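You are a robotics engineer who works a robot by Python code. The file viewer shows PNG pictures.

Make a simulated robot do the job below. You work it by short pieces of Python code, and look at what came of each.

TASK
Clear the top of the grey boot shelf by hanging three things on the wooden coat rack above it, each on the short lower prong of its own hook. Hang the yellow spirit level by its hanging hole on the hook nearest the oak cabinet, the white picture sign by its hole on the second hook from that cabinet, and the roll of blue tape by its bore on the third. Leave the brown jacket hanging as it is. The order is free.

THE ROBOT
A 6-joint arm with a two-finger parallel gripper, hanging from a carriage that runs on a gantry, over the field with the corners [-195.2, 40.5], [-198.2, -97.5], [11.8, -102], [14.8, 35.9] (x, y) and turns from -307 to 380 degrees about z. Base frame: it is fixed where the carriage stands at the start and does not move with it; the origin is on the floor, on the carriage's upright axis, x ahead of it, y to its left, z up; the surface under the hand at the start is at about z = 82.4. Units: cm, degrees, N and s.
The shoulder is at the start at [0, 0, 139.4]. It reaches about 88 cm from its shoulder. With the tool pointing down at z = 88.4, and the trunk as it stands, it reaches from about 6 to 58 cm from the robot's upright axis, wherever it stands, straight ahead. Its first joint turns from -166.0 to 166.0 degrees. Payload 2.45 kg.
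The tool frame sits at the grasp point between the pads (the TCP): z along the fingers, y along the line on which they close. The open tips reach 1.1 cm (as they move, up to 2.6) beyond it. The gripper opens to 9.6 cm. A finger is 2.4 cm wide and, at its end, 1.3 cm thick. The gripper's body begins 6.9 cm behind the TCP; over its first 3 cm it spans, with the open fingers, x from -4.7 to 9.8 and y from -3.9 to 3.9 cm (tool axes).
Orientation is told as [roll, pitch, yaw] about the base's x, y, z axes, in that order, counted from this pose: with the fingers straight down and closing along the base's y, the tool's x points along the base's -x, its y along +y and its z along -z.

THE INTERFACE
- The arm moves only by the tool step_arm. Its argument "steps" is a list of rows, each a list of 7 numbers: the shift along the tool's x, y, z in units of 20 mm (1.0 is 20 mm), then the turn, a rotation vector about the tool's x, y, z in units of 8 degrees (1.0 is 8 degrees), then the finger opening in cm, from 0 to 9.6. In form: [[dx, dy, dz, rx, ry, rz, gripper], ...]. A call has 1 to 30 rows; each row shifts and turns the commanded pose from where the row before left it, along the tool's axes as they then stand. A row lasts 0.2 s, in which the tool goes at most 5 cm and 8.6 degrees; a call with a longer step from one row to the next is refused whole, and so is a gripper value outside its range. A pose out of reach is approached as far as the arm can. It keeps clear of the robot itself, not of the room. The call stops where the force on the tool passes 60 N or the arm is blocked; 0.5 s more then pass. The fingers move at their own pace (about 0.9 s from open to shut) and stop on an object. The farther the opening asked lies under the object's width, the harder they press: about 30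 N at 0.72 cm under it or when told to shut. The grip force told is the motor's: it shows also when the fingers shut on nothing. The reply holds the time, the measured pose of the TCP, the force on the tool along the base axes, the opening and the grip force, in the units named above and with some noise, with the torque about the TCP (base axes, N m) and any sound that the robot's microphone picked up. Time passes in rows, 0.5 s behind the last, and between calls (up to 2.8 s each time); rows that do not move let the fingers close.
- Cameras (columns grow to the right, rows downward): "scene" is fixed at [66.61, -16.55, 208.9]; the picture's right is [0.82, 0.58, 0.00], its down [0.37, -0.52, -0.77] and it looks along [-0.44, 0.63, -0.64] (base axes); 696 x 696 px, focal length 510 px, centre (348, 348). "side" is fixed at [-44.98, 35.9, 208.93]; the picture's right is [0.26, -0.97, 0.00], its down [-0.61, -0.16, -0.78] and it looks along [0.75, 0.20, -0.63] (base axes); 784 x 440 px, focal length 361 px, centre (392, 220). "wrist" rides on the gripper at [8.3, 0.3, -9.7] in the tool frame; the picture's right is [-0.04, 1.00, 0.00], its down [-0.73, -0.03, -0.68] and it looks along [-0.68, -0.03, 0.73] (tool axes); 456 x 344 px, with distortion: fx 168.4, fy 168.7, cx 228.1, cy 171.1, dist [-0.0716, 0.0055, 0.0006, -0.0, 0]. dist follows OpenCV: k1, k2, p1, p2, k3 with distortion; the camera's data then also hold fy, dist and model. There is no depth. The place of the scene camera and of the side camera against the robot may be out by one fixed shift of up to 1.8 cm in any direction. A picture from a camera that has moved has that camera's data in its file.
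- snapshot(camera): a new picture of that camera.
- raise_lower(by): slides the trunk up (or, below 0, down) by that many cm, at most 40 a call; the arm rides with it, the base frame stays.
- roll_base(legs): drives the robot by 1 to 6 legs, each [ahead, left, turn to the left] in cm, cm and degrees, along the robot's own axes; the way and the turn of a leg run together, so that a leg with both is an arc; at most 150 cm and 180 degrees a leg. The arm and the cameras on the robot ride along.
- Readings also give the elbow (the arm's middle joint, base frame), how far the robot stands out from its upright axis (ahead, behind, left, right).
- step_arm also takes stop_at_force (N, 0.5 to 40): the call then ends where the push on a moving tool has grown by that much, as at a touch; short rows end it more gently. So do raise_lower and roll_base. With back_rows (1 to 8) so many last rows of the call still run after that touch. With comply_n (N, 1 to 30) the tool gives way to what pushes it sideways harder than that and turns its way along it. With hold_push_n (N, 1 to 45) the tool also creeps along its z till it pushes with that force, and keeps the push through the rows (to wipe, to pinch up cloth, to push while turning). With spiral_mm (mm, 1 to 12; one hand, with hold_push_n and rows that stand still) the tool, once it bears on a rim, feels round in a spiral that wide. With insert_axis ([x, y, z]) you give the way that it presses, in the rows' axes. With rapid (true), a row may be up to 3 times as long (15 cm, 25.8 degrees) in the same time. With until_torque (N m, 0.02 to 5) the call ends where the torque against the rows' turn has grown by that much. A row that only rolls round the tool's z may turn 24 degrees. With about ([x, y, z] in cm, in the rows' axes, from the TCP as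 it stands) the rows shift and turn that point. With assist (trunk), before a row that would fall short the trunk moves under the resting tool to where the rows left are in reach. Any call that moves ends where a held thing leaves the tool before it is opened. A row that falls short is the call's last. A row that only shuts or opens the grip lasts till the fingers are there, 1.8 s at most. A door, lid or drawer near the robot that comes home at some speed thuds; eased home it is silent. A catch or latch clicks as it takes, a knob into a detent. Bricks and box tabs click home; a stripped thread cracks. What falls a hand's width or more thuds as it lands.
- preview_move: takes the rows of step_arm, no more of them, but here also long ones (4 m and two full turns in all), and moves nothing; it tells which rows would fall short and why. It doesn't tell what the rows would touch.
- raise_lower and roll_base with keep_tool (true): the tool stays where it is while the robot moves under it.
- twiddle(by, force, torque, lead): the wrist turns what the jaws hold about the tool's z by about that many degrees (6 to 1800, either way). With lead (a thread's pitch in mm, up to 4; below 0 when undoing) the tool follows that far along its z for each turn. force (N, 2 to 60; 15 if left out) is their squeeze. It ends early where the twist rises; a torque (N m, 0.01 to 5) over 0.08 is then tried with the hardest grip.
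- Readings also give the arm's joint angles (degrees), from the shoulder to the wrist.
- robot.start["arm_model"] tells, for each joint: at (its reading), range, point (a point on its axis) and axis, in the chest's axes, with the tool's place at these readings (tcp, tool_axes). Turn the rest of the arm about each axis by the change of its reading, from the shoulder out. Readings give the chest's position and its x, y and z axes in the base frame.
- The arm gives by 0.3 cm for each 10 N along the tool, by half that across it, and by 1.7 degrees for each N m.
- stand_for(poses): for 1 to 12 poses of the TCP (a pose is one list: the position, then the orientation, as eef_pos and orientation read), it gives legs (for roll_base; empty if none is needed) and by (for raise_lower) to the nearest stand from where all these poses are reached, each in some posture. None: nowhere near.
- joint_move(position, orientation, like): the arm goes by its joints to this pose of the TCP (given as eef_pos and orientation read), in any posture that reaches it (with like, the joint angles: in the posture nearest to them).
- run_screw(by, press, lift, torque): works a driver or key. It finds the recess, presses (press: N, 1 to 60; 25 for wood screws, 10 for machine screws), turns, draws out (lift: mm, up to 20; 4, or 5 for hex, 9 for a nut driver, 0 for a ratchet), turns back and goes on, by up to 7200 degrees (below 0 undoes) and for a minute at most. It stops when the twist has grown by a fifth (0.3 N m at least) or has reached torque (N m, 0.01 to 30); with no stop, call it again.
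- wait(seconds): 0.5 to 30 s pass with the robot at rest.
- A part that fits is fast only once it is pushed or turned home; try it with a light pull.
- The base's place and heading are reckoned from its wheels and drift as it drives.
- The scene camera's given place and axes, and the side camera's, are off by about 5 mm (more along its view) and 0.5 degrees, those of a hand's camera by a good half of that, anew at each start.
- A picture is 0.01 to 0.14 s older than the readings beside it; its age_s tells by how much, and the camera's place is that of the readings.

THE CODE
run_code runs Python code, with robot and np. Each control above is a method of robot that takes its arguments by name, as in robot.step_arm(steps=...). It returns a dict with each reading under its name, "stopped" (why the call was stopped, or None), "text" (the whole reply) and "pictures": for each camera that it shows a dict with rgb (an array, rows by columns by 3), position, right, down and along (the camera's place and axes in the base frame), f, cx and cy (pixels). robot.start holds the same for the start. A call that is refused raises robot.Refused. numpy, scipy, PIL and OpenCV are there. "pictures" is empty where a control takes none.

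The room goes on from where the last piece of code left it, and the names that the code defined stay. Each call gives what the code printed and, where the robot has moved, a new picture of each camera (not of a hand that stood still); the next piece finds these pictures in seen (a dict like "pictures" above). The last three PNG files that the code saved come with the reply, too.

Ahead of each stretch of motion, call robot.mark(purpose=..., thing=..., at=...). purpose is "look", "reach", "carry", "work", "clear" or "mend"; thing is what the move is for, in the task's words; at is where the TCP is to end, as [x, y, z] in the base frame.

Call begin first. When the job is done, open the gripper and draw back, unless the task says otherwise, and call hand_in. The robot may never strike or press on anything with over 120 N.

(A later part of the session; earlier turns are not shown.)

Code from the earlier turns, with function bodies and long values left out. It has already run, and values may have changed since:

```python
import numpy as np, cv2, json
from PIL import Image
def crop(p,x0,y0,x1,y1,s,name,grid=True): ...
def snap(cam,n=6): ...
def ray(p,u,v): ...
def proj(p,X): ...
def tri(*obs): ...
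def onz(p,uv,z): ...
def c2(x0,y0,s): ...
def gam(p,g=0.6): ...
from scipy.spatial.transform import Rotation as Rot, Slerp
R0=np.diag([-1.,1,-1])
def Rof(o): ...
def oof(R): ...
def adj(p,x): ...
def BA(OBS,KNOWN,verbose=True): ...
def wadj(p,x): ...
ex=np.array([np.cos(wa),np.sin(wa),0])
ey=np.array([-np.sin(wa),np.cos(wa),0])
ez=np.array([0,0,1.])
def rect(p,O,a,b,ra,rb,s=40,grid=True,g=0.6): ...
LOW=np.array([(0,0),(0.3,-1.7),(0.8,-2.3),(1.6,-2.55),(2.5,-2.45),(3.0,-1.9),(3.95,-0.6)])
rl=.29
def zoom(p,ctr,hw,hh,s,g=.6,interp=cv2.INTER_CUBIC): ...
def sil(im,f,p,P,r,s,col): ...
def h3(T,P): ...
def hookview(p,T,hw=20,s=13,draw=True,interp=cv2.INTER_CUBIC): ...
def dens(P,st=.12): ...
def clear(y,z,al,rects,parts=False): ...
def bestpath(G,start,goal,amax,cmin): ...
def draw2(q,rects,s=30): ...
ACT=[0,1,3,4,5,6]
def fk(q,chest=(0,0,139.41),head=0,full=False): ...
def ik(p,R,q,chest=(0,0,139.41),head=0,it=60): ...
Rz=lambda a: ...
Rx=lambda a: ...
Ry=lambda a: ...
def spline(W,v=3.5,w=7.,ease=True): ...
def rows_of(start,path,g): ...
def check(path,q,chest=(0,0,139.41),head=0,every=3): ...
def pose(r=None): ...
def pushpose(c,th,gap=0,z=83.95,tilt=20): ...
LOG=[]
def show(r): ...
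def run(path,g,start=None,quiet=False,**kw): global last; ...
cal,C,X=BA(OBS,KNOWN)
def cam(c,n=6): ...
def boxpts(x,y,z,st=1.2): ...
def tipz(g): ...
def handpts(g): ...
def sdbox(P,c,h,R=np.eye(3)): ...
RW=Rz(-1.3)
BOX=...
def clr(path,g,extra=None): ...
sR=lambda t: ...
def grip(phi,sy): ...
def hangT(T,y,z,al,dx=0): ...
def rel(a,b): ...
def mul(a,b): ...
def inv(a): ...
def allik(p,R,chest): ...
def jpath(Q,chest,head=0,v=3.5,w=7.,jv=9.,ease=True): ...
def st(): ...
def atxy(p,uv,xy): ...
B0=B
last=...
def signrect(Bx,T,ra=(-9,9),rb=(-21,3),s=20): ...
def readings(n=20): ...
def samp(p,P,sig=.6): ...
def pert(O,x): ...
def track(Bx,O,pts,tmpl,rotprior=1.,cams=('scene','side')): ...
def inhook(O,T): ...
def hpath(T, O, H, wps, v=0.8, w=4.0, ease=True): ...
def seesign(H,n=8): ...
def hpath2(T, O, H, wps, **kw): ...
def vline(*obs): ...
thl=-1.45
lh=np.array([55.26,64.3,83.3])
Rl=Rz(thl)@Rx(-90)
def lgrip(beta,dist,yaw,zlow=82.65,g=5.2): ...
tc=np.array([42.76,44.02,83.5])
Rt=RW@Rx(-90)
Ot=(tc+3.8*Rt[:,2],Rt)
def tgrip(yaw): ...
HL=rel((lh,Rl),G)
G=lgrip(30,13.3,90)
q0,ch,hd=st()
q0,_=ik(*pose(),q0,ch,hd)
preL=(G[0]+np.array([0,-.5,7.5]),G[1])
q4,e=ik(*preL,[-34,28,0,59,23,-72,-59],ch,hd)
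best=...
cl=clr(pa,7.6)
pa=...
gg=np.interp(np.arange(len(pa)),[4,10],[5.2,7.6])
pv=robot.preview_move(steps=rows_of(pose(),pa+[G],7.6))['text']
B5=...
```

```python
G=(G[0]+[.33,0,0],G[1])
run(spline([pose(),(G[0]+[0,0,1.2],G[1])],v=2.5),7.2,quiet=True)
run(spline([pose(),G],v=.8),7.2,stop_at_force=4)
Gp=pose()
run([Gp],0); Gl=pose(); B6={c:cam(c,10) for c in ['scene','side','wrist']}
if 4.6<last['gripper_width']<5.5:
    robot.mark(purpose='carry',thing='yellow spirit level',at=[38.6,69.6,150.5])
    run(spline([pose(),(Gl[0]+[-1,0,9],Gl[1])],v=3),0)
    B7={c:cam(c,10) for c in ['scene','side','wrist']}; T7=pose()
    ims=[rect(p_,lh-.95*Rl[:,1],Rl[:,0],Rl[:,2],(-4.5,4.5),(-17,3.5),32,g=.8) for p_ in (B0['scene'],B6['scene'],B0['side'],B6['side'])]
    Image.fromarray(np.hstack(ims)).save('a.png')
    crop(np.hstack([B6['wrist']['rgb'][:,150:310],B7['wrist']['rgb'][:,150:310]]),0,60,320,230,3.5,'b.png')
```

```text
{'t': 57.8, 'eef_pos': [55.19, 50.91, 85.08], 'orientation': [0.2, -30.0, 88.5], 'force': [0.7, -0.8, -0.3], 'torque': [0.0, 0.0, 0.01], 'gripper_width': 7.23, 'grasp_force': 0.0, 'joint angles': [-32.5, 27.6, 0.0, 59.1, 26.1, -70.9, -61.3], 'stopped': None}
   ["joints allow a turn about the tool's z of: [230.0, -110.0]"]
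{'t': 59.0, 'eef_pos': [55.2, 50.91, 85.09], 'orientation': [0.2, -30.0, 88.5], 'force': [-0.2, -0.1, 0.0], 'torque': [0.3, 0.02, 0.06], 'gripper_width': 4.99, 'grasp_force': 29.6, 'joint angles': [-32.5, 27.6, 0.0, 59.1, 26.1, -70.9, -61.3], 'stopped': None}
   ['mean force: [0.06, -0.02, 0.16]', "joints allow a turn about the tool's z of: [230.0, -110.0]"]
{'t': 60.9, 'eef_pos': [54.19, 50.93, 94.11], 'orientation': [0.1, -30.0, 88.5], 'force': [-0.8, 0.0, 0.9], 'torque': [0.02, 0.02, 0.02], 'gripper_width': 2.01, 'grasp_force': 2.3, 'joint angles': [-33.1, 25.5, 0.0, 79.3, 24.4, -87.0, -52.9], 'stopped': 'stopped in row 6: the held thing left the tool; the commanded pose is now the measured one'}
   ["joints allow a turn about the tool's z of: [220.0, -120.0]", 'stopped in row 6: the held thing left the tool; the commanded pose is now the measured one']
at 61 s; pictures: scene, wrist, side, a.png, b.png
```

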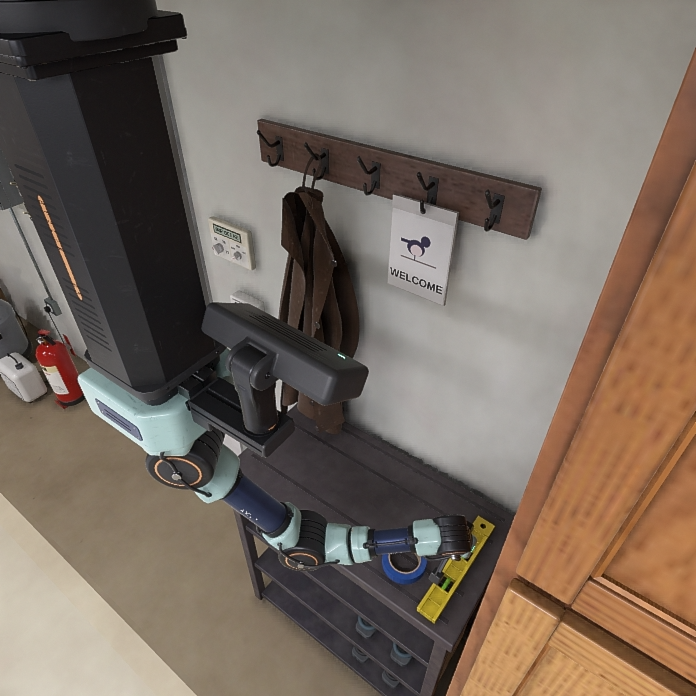

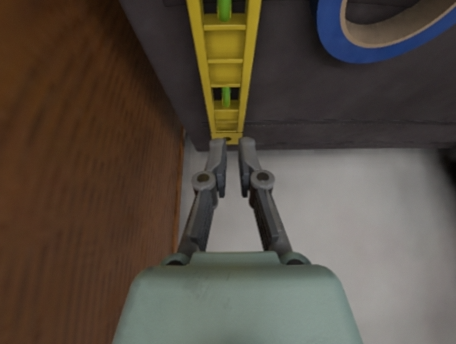

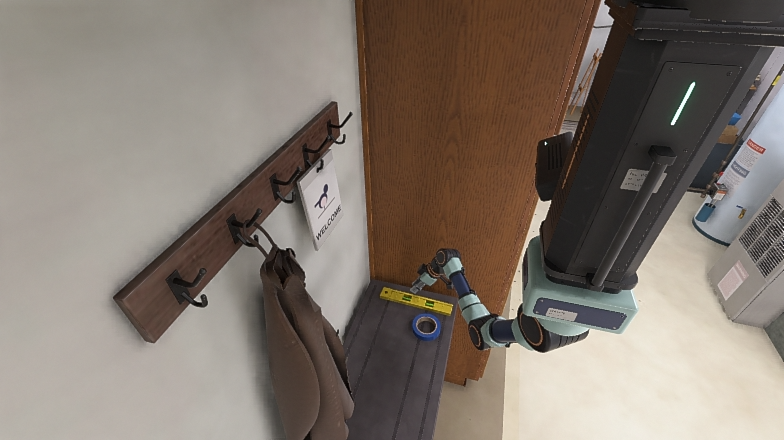

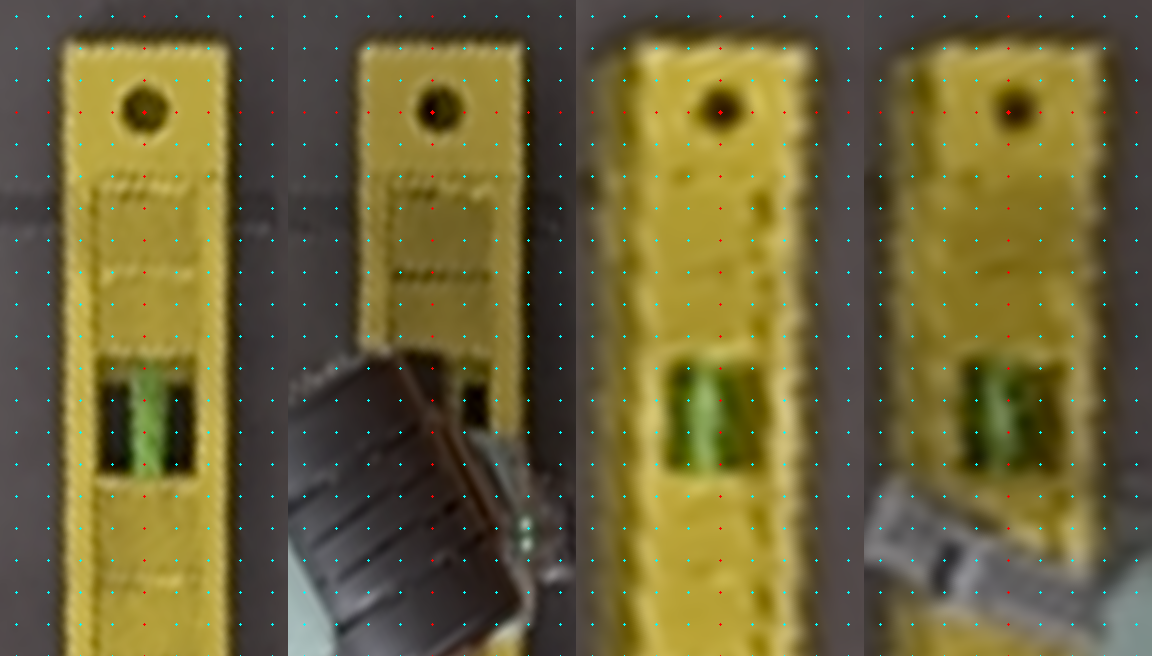

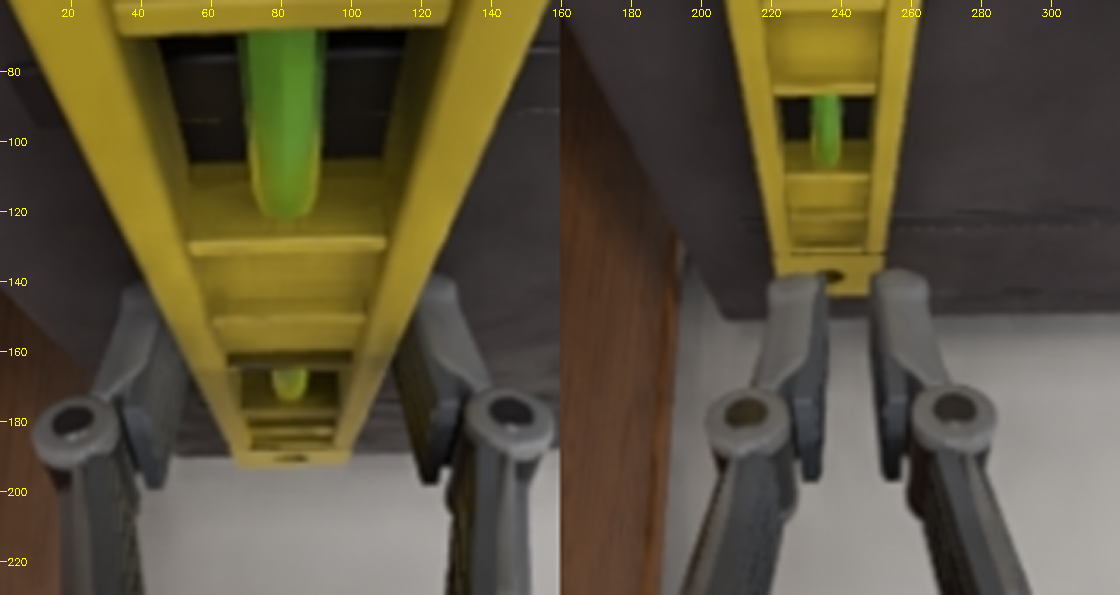

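```python
for r in LOG[-3:]: print(r['text'],'\n')
w=B6['wrist']; im,f,_=zoom(w,(232,165),75,50,7,g=.7)
def poly(im,f,P,col,closed=False): cv2.polylines(im,[np.round(f(np.array(P))).astype(np.int32)],closed,col,1)
im2=im.copy()
for s in(-1,1):
    poly(im2,f,[Gl[0]+Gl[1]@np.array([x,s*2.5,z]) for x,z in[(1.2,2.2),(-1.2,2.2),(-1.2,-1.6),(1.2,-1.6)]],(0,255,255),True)
    poly(im2,f,[lh+[.33,.2,0]+Rl@np.array([s*2.57,-.92,u]) for u in np.linspace(-22,2.1,30)],(255,0,0))
Image.fromarray(im).save('a.png'); Image.fromarray(im2).save('b.png')
ims=[rect(p_,lh-.95*Rl[:,1],Rl[:,0],Rl[:,2],(-5,5),(-31,3.5),24,g=.8) for p_ in (B0['scene'],B6['scene'],B7['scene'],B7['side'],B7['wrist'])]
Image.fromarray(np.hstack(ims)).save('c.png')
```

```text
t: 57.8
eef_pos: [55.19, 50.91, 85.08]
orientation: [0.2, -30.0, 88.5]
force: [0.7, -0.8, -0.3]
torque: [0.0, 0.0, 0.01]
gripper_width: 7.23
grasp_force: 0.0
joint angles: [-32.5, 27.6, 0.0, 59.1, 26.1, -70.9, -61.3]
elbow: [29.75, 23.72, 109.87]
joints allow a turn about the tool's z of: [230.0, -110.0]
trunk travel left (down, up): [-58.7, 1.5]
robot x, y, heading: [12.74, 13.48, -0.1]
stands out: [47.9, 9.5, 40.0, 9.5]
chest position: [13.06, 13.16, 139.29]
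chest axes: [[1.0, -0.002, 0.0], [0.002, 1.0, 0.0], [0.0, 0.0, 1.0]] 

t: 59.0
eef_pos: [55.2, 50.91, 85.09]
orientation: [0.2, -30.0, 88.5]
force: [-0.2, -0.1, 0.0]
mean force: [0.06, -0.02, 0.16]
torque: [0.3, 0.02, 0.06]
gripper_width: 4.99
grasp_force: 29.6
joint angles: [-32.5, 27.6, 0.0, 59.1, 26.1, -70.9, -61.3]
elbow: [29.75, 23.72, 109.87]
joints allow a turn about the tool's z of: [230.0, -110.0]
trunk travel left (down, up): [-58.7, 1.5]
robot x, y, heading: [12.74, 13.48, -0.1]
stands out: [47.1, 9.5, 40.2, 9.5]
chest position: [13.06, 13.16, 139.29]
chest axes: [[1.0, -0.002, 0.0], [0.002, 1.0, 0.0], [0.0, 0.0, 1.0]] 

t: 60.9
eef_pos: [54.19, 50.93, 94.11]
orientation: [0.1, -30.0, 88.5]
force: [-0.8, 0.0, 0.9]
torque: [0.02, 0.02, 0.02]
gripper_width: 2.01
grasp_force: 2.3
joint angles: [-33.1, 25.5, 0.0, 79.3, 24.4, -87.0, -52.9]
elbow: [28.25, 23.48, 109.07]
joints allow a turn about the tool's z of: [220.0, -120.0]
trunk travel left (down, up): [-58.7, 1.5]
robot x, y, heading: [12.74, 13.48, -0.1]
stands out: [46.2, 9.5, 40.2, 9.5]
chest position: [13.06, 13.16, 139.29]
chest axes: [[1.0, -0.002, 0.0], [0.002, 1.0, 0.0], [0.0, 0.0, 1.0]]
stopped in row 6: the held thing left the tool; the commanded pose is now the measured one
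at 61 s; pictures: a.png, b.png, c.png
```

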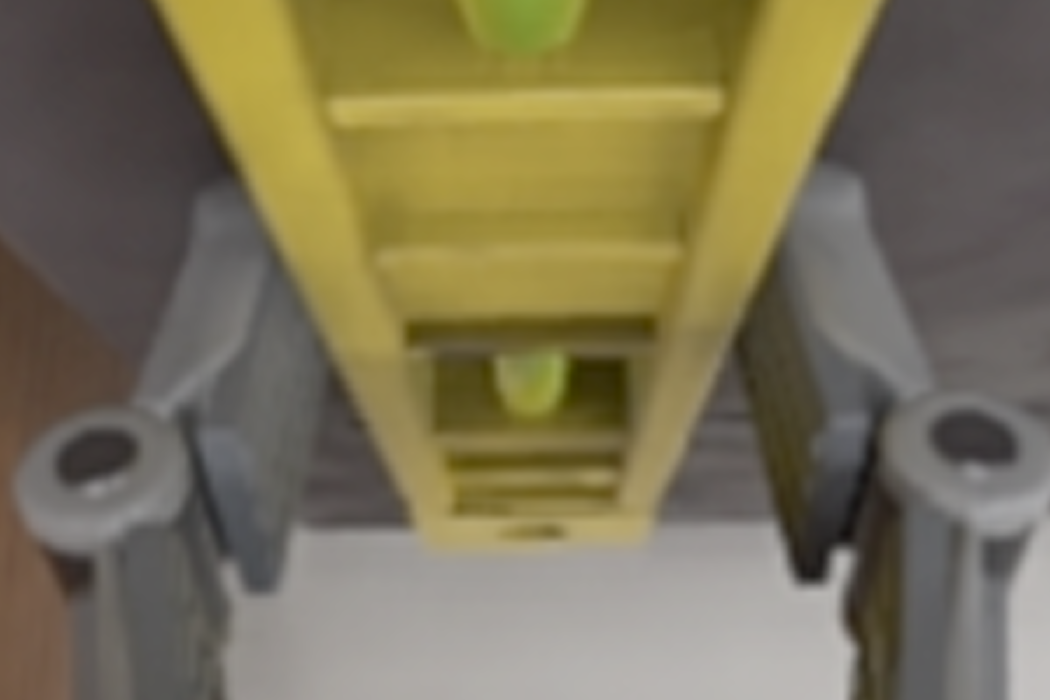

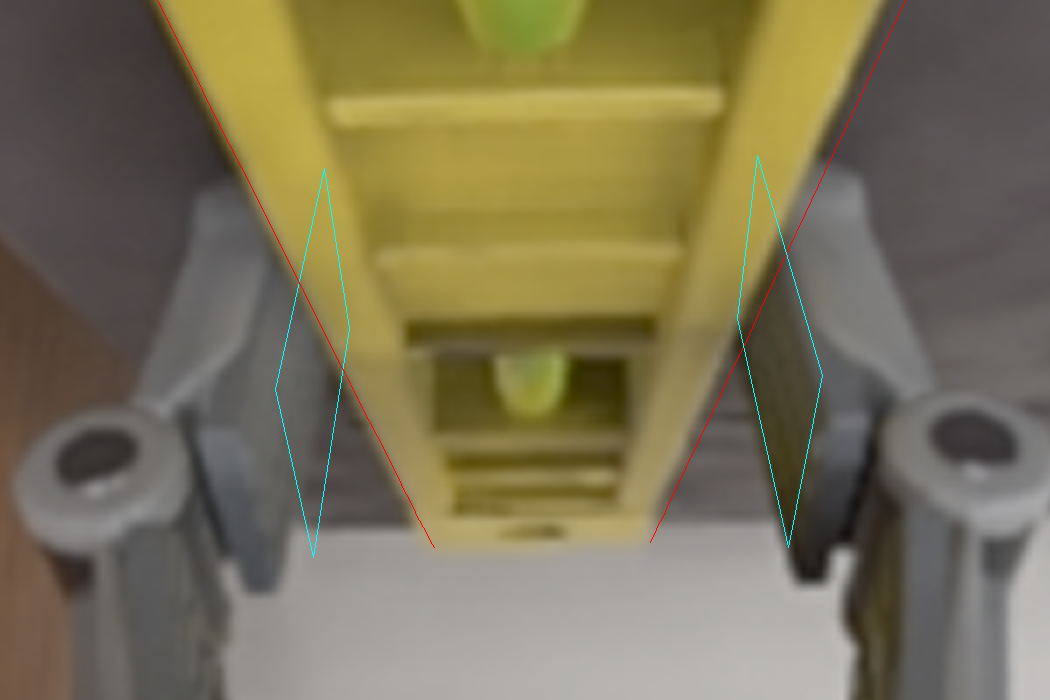

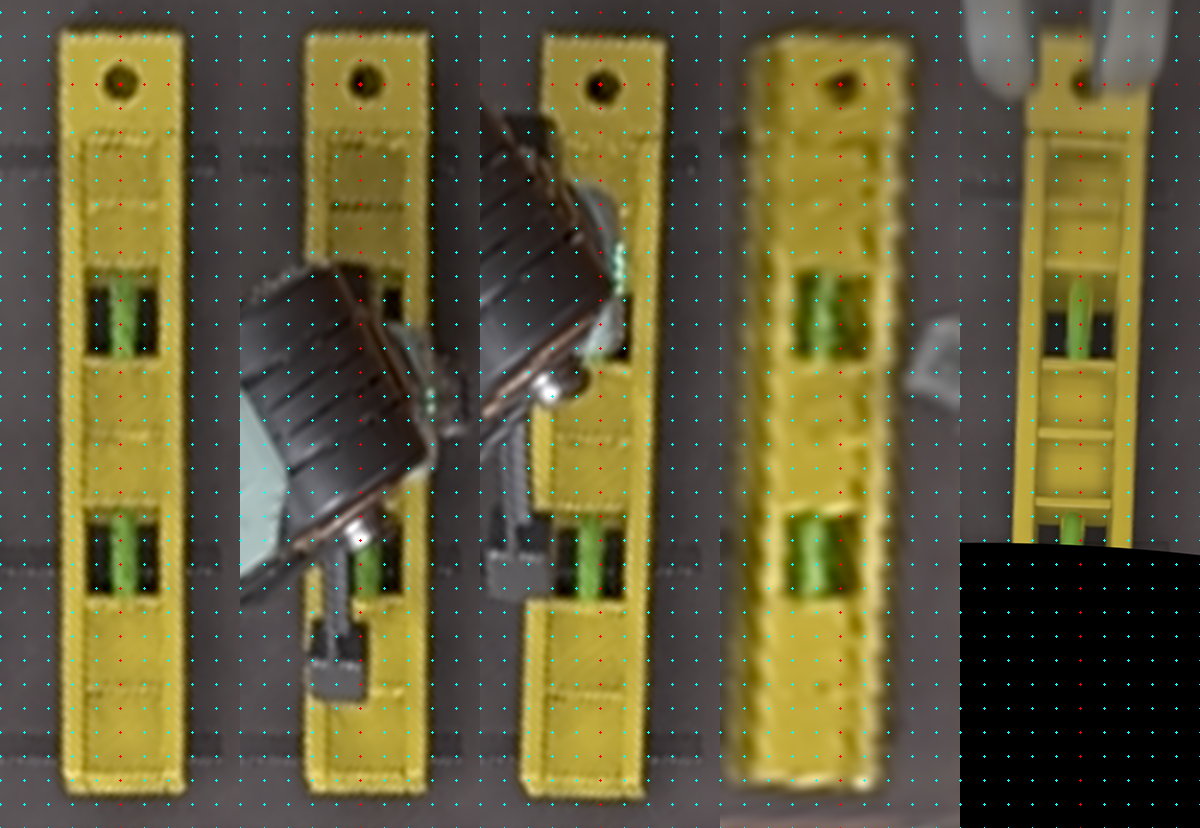

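```python
print(robot.snapshot(camera='wrist')['taken'])
for beta in(0,8,12,16,20):
    H_=rel((lh,Rl),lgrip(beta,13.5,90,82.4)); out=[]
    for sy in range(0,-16,-2):
        c_=np.array([13,sy,139.3]); q=np.array([-60,60,0,90,30,-80,0.]); Q=[];E=[]
        for a in[(-4,0,25),(-1.2,.15,25),(-.45,0,42),(0,-.5,58),(.1,-.7,64),(.3,-1.2,64),(1.1,-2.1,30),(1.7,-2.5,2)]:
            q,e=ik(*mul(hangT(X['tip1']+[0,.3,.35],*a),H_),q,c_); Q.append(q);E.append(e)
        Q=np.array(Q); out.append((sy,round(max(E),1),round(Q[:,3].min()),round(Q[:,5].min()),round(Q[:,5].max())))
    print(beta,[tuple(map(float,a)) for a in out])
```

```text
0 [(0.0, 70.4, 2.0, -115.0, -98.0), (-2.0, 71.5, 2.0, -115.0, -95.0), (-4.0, 72.0, 2.0, -115.0, -91.0), (-6.0, 5.5, 18.0, -108.0, -50.0), (-8.0, 73.8, 2.0, -115.0, -83.0), (-10.0, 74.9, 2.0, -115.0, -74.0), (-12.0, 9.1, 15.0, -101.0, -31.0), (-14.0, 10.7, 2.0, -102.0, -22.0)]
8 [(0.0, 0.4, 33.0, -115.0, -52.0), (-2.0, 1.3, 15.0, -110.0, -49.0), (-4.0, 69.1, 2.0, -115.0, -85.0), (-6.0, 70.1, 2.0, -115.0, -82.0), (-8.0, 70.5, 2.0, -115.0, -78.0), (-10.0, 5.3, 15.0, -96.0, -33.0), (-12.0, 6.8, 19.0, -98.0, -27.0), (-14.0, 8.2, 8.0, -96.0, -19.0)]
12 [(0.0, 0.3, 44.0, -115.0, -47.0), (-2.0, 0.0, 33.0, -111.0, -44.0), (-4.0, 0.5, 15.0, -105.0, -40.0), (-6.0, 68.5, 2.0, -115.0, -78.0), (-8.0, 69.6, 2.0, -115.0, -75.0), (-10.0, 3.8, 23.0, -96.0, -29.0), (-12.0, 70.6, 2.0, -115.0, -66.0), (-14.0, 71.8, 2.0, -115.0, -61.0)]
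16 [(0.0, 0.4, 52.0, -115.0, -42.0), (-2.0, 0.0, 44.0, -111.0, -39.0), (-4.0, 0.0, 33.0, -106.0, -36.0), (-6.0, 0.5, 17.0, -100.0, -32.0), (-8.0, 68.1, 2.0, -115.0, -71.0), (-10.0, 69.2, 2.0, -115.0, -67.0), (-12.0, 4.3, 21.0, -92.0, -21.0), (-14.0, 71.0, 2.0, -115.0, -58.0)]
20 [(0.0, 0.1, 59.0, -115.0, -37.0), (-2.0, 0.0, 52.0, -111.0, -34.0), (-4.0, 0.0, 44.0, -106.0, -31.0), (-6.0, 0.0, 33.0, -100.0, -28.0), (-8.0, 0.5, 16.0, -94.0, -25.0), (-10.0, 67.9, 2.0, -115.0, -63.0), (-12.0, 69.0, 2.0, -115.0, -59.0), (-14.0, 4.5, 17.0, -85.0, -18.0)]
at 61 s; pictures: none, as the robot has not moved
```

```python
lh0,Rl0,thl0=lh.copy(),Rl.copy(),thl
lh=lh0+Rl0@np.array([.42,0,.05]); thl=-3.6; Rl=Rz(thl)@Rx(-90)
G=lgrip(15,13.6,90,82.38); print(G[0])
robot.mark(purpose='mend',thing='yellow spirit level',at=G[0].tolist())
pa=spline([pose(),(G[0]+[0,0,2.6],G[1])],v=1.8,w=4)
run(pa,6.8)
run(spline([pose(),G],v=.7),6.8,stop_at_force=4)
Gp=pose(); B8a=cam('wrist')
run([Gp],0); Gl=pose(); B8={c:cam(c,10) for c in ['scene','side','wrist']}
if 4.6<last['gripper_width']<5.5:
    up=(Gl[0]+[0,0,2],Gl[1])
    run(spline([pose(),up],v=.8)+[up]*3,0)
    B9={c:cam(c,10) for c in ['scene','side','wrist']}; T9=pose()
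    crop(np.hstack([b['rgb'][:,150:310] for b in (B8a,B8['wrist'],B9['wrist'])]),0,60,480,250,2.6,'b.png')
```

```text
[54.83 50.77 84.78]
{'t': 62.6, 'eef_pos': [54.98, 50.66, 87.29], 'orientation': [0.1, -15.1, 86.4], 'force': [0.4, 0.4, -0.7], 'torque': [0.03, -0.02, 0.03], 'gripper_width': 6.76, 'grasp_force': 0.0, 'joint angles': [-37.5, 31.9, 0.0, 60.1, 11.5, -82.1, -49.6], 'stopped': None}
   ["joints allow a turn about the tool's z of: [220.0, -120.0]"]
{'t': 64.2, 'eef_pos': [54.71, 50.73, 84.76], 'orientation': [-0.2, -14.8, 86.5], 'force': [0.6, -0.2, 0.2], 'torque': [0.02, -0.02, 0.0], 'gripper_width': 6.76, 'grasp_force': 0.0, 'joint angles': [-37.8, 32.5, 0.0, 54.6, 11.2, -77.2, -50.3], 'stopped': None}
   ["joints allow a turn about the tool's z of: [220.0, -120.0]"]
{'t': 65.4, 'eef_pos': [54.78, 50.93, 84.99], 'orientation': [0.0, -14.8, 86.5], 'force': [-2.9, -2.6, 7.9], 'torque': [0.0, -0.02, 0.0], 'gripper_width': 4.99, 'grasp_force': 29.6, 'joint angles': [-37.8, 32.5, 0.0, 54.9, 11.3, -77.8, -50.2], 'stopped': None}
   ['mean force: [-2.52, -1.47, 5.9]', "joints allow a turn about the tool's z of: [220.0, -120.0]"]
{'t': 67.1, 'eef_pos': [54.61, 50.86, 86.72], 'orientation': [-0.1, -14.7, 86.5], 'force': [-0.7, 0.7, -0.9], 'torque': [0.02, 0.04, -0.03], 'gripper_width': 4.99, 'grasp_force': 29.3, 'joint angles': [-37.8, 32.0, 0.0, 59.2, 11.2, -81.5, -49.5], 'stopped': None}
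   ['mean force: [-0.3, -0.18, -1.56]', "joints allow a turn about the tool's z of: [220.0, -120.0]"]
at 67 s; pictures: scene, wrist, side, b.png
```

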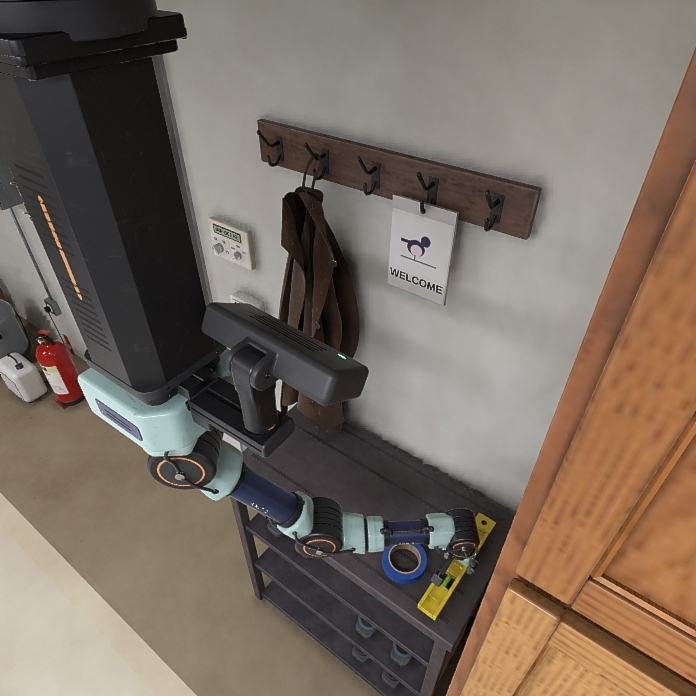

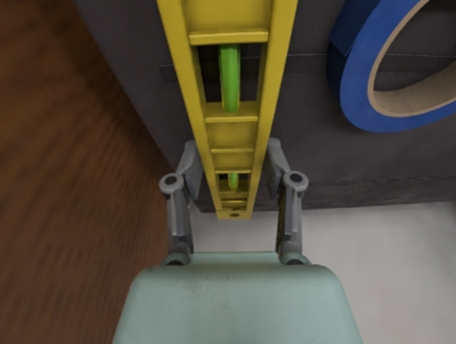

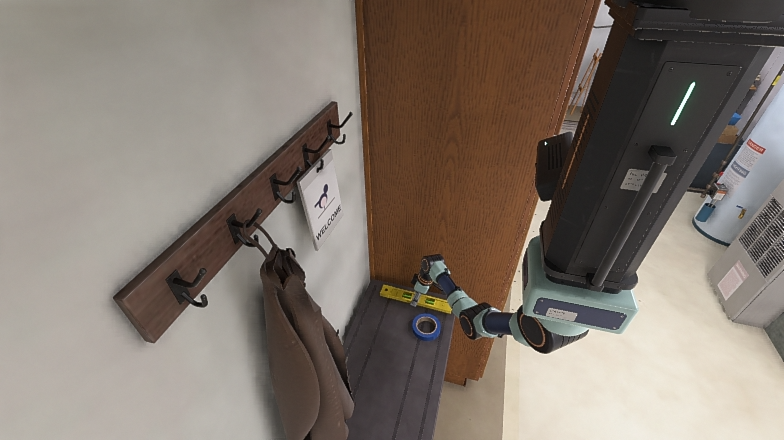

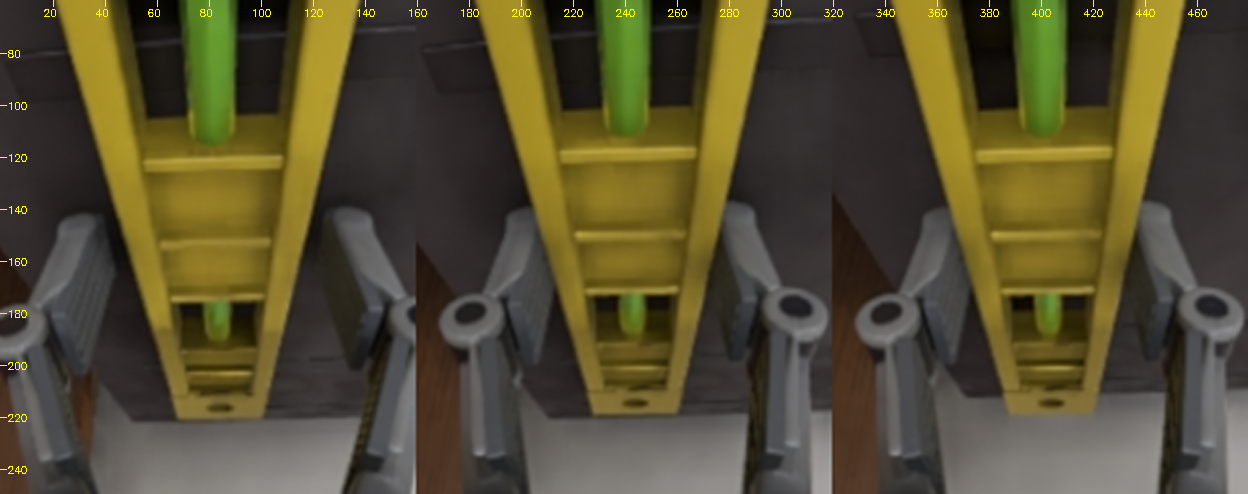

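```python
HL=rel((lh,Rl),Gl); print(HL[0])
ims=[rect(B8['wrist'],lh-.95*Rl[:,1],Rl[:,0],Rl[:,2],(-4,4),(-23,3.5),36,g=.8),rect(B5['wrist'],lh0+Rl0@np.array([.38,-.95,.2]),Rl0[:,0],Rl0[:,2],(-4,4),(-23,3.5),36,g=.8),rect(B0['scene'],lh0-.95*Rl0[:,1],Rl0[:,0],Rl0[:,2],(-4,4),(-23,3.5),36,g=.8)]
Image.fromarray(np.hstack(ims)).save('a.png')
levpts=(boxpts((-2.6,2.6),(-1,1),(-29.2,2.15),1.5)-HL[0])@HL[1]
BOX.pop('level',None)
preL=mul(hangT(X['tip1']+[0,.3,.35],-4.6,-.3,25),HL)
p0,Rc=pose(); sl=Slerp([0,1],Rot.from_matrix([Rc,preL[1]]))
mid=(np.array([45,54,124.]),sl(.55).as_matrix())
pa=spline([(p0,Rc),(p0+[-.7,.2,6],sl(.04).as_matrix()),mid],v=3,w=4)
print(clr(pa,5,levpts),clr(pa,5)); q0,ch,hd=st(); q=check(pa,q0,ch,hd,every=6); print(ik(*mid,q,np.array([13,-3,139.3])))
robot.mark(purpose='carry',thing='yellow spirit level',at=[38.6,69.8,150.3])
run(pa,0)
if not last['stopped']:
    last=robot.roll_base(legs=[[0,-16.1,0]],keep_tool=True); show(last); print(last['chest position'])
    w=cam('wrist'); crop(np.hstack([b['rgb'][:,150:310] for b in (B8['wrist'],w)]),0,60,320,250,3,'b.png')
```

```text
[ -0.06  -1.69 -13.44]
{'shelf': (2.5, 0), 'wall': (7.6, 14), 'cab': (8.6, 0), 'jacket': (34.9, 14), 'hooks': (30.1, 14), 'hsign': (15.0, 14), 'tape': (3.0, 0)} {'shelf': (2.9, 0), 'wall': (19.3, 14), 'cab': (6.8, 0), 'jacket': (32.7, 14), 'hooks': (32.5, 14), 'hsign': (22.9, 14), 'tape': (2.5, 0)}
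0 [54.5 50.9 87.7] [-38.  31.  62.  11. -83. -49.] err0.00 dq3 elb [ 30.  26. 111.] wr [ 54.  45. 109.]
6 [ 51.6  51.8 104.3] [ -37.   29.   95.   21. -105.  -41.] err0.00 dq5 elb [ 29.  25. 110.] wr [ 51.  42. 124.]
12 [ 46.1  53.6 121.3] [ -37.   33.  118.   38. -111.  -24.] err0.00 dq3 elb [ 31.  26. 112.] wr [ 46.  37. 136.]
14 [ 45.  54. 124.] [ -37.   34.  120.   40. -112.  -21.] err0.00 dq1 elb [ 31.  27. 112.] wr [ 44.  37. 138.]
max dq 6
(array([-51.83,  46.32,   0.  ,  92.82,  27.13, -94.19, -22.43]), np.float64(3.7530906358217545e-05))
{'t': 70.7, 'eef_pos': [45.06, 53.85, 123.94], 'orientation': [0.4, -50.8, 87.3], 'force': [-0.6, 0.3, -1.6], 'torque': [-0.05, -0.02, -0.02], 'gripper_width': 4.99, 'grasp_force': 29.2, 'joint angles': [-37.1, 34.3, 0.0, 120.3, 40.1, -111.2, -20.6], 'stopped': None}
   ["joints allow a turn about the tool's z of: [190.0, -150.0]"]
{'t': 74.7, 'eef_pos': [44.92, 53.97, 124.02], 'orientation': [0.4, -50.7, 87.3], 'force': [0.0, 0.1, -1.9], 'torque': [0.03, 0.03, -0.01], 'gripper_width': 4.99, 'grasp_force': 29.6, 'joint angles': [-51.8, 46.1, 0.0, 93.2, 27.2, -94.1, -22.3], 'stopped': None}
[12.98, -2.99, 139.3]
at 75 s; pictures: scene, wrist, side, a.png, b.png
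```

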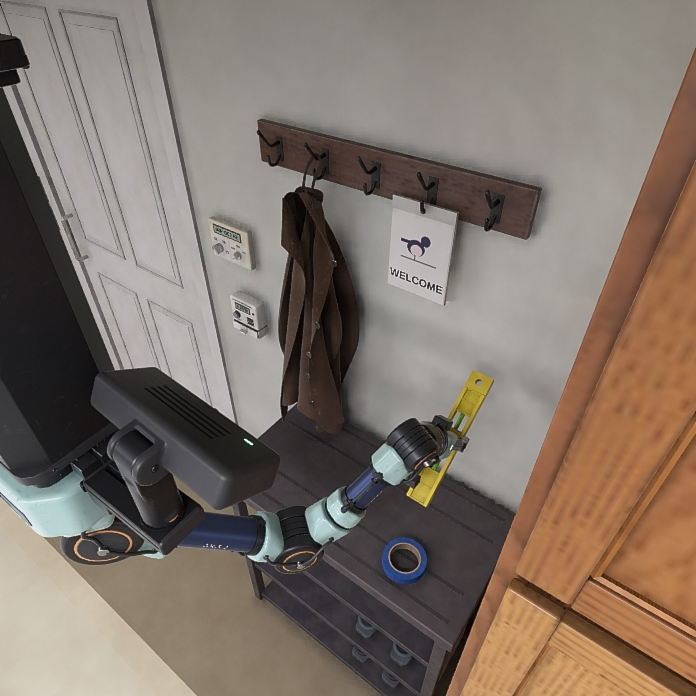

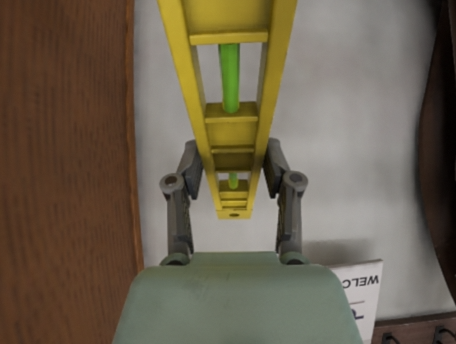

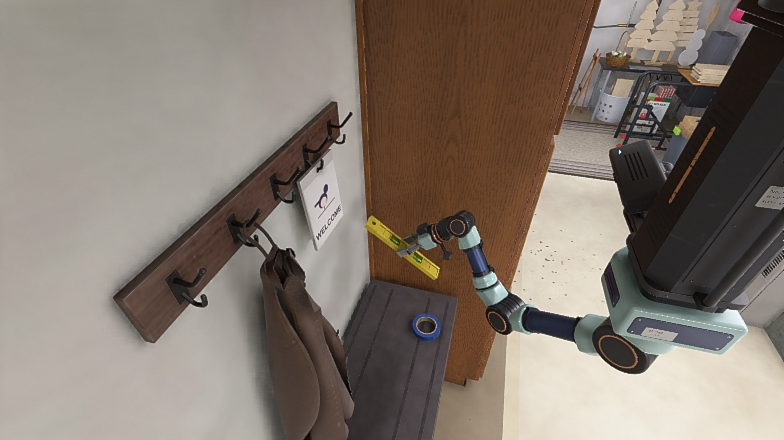

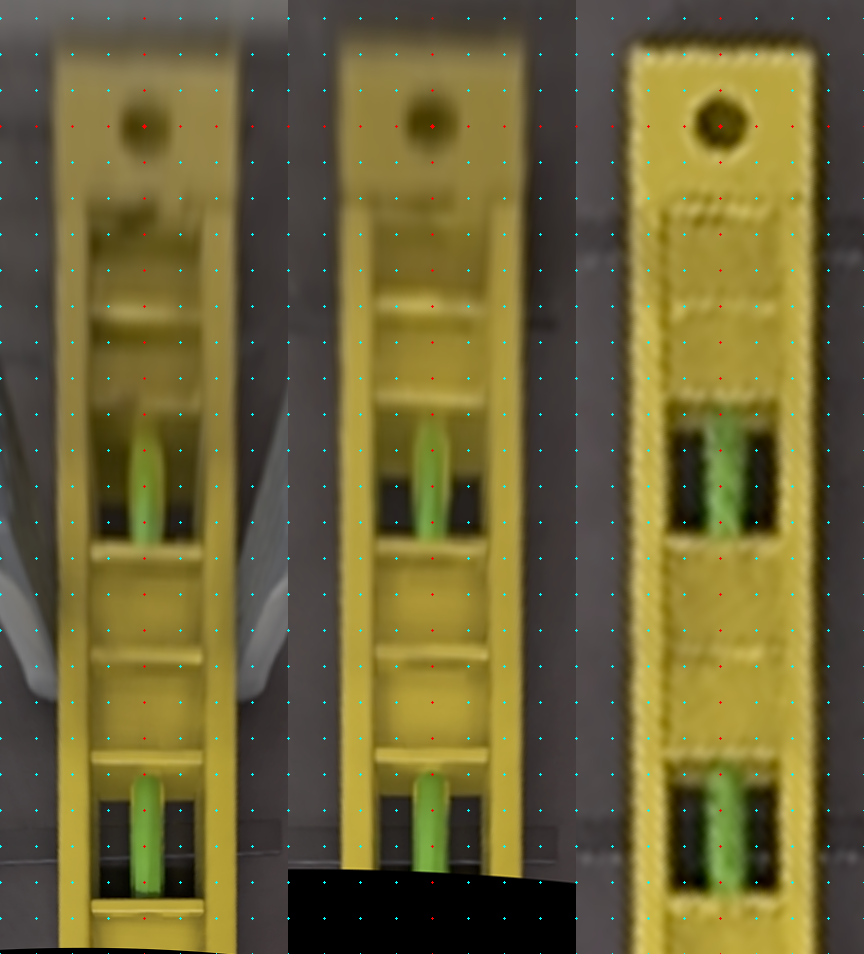

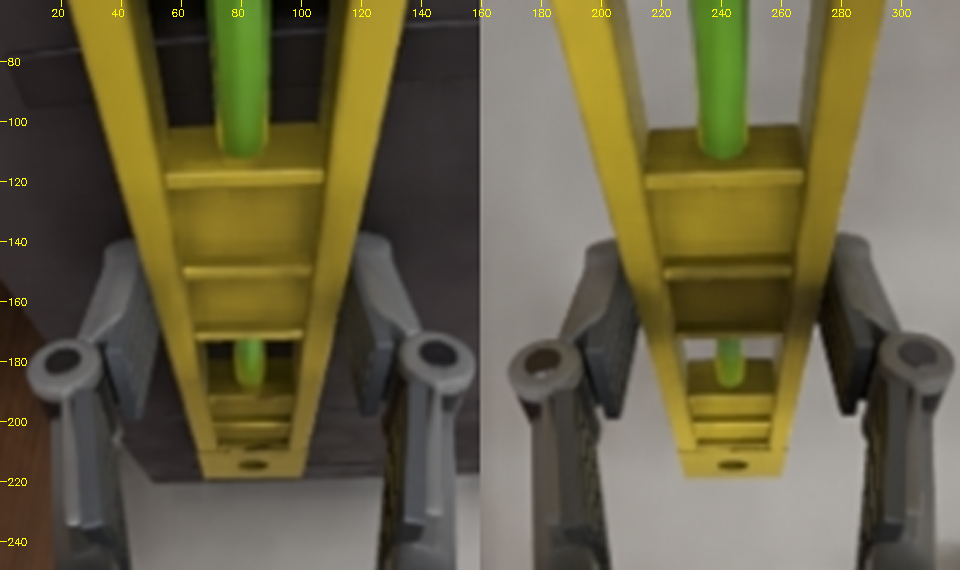

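```python
B10={c:cam(c,12) for c in ['scene','side','wrist']}; T10=pose()
HL=rel((lh+Rl@np.array([.04,0,-.05]),Rl),Gl)
preL=mul(hangT(X['tip1']+[0,.3,.35],-3.6,.1,25),HL)
pa=spline([pose(),(preL[0]+[.3,-1,-5],preL[1]),preL],v=3.5,w=5)
print(clr(pa,5,levpts),clr(pa,5)); pv=robot.preview_move(steps=rows_of(pose(),pa,0))['text']; print(pv)
if pv.startswith('every'): run(pa,0)
B11={c:cam(c,12) for c in ['scene','side','wrist']}; T11=pose()
LD=dict(w=5.15,t=1.92,e=2.15,r=.76)
def levlines(im,f,O,D=LD):
    T_=lambda P:O[0]+np.array(P)@O[1].T; an=np.linspace(0,2*np.pi,40); w,t,e,r=D['w']/2,D['t']/2,D['e'],D['r']
    for n_,col in((-t,(255,0,0)),(t,(0,80,255))):
        poly(im,f,T_([(-w,n_,-12),(-w,n_,e),(w,n_,e),(w,n_,-12)]),col); poly(im,f,T_(np.c_[r*np.cos(an),n_+0*an,r*np.sin(an)]),col)
def levview(Bx,O,name='a.png',hook=None):
    ims=[]
    for c in ['scene','side']:
        im,f,_=zoom(Bx[c],proj(Bx[c],O[0])[0],22,22,12,g=.7); im2=im.copy(); levlines(im2,f,O)
        if hook is not None: sil(im2,f,Bx[c],h3(hook,LOW),rl,12,(0,255,0))
        ims.append(np.hstack([im,im2]))
    Image.fromarray(np.vstack(ims)).save(name)
levview(B10,mul(T10,inv(HL)),'a.png'); levview(B11,mul(T11,inv(HL)),'b.png',X['tip1'])
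crop(gam(B11['wrist']),190,190,280,260,11,'c.png')
```

```text
{'shelf': (30.9, 0), 'wall': (7.6, 11), 'cab': (19.0, 0), 'jacket': (28.0, 11), 'hooks': (-2.0, 11), 'hsign': (4.3, 9), 'tape': (28.6, 0)} {'shelf': (39.8, 0), 'wall': (14.2, 11), 'cab': (16.9, 0), 'jacket': (25.4, 11), 'hooks': (8.4, 11), 'hsign': (8.6, 11), 'tape': (37.5, 0)}
every row is in reach
{'t': 77.4, 'eef_pos': [38.13, 59.26, 154.81], 'orientation': [0.5, -79.9, 88.3], 'force': [0.2, 0.3, -2.3], 'torque': [-0.03, 0.0, -0.02], 'gripper_width': 4.99, 'grasp_force': 29.1, 'joint angles': [-58.5, 70.5, 0.0, 91.7, 29.9, -84.6, -8.8], 'stopped': None}
   ["joints allow a turn about the tool's z of: [180.0, -160.0]"]
at 77 s; pictures: scene, wrist, side, a.png, b.png, c.png
```

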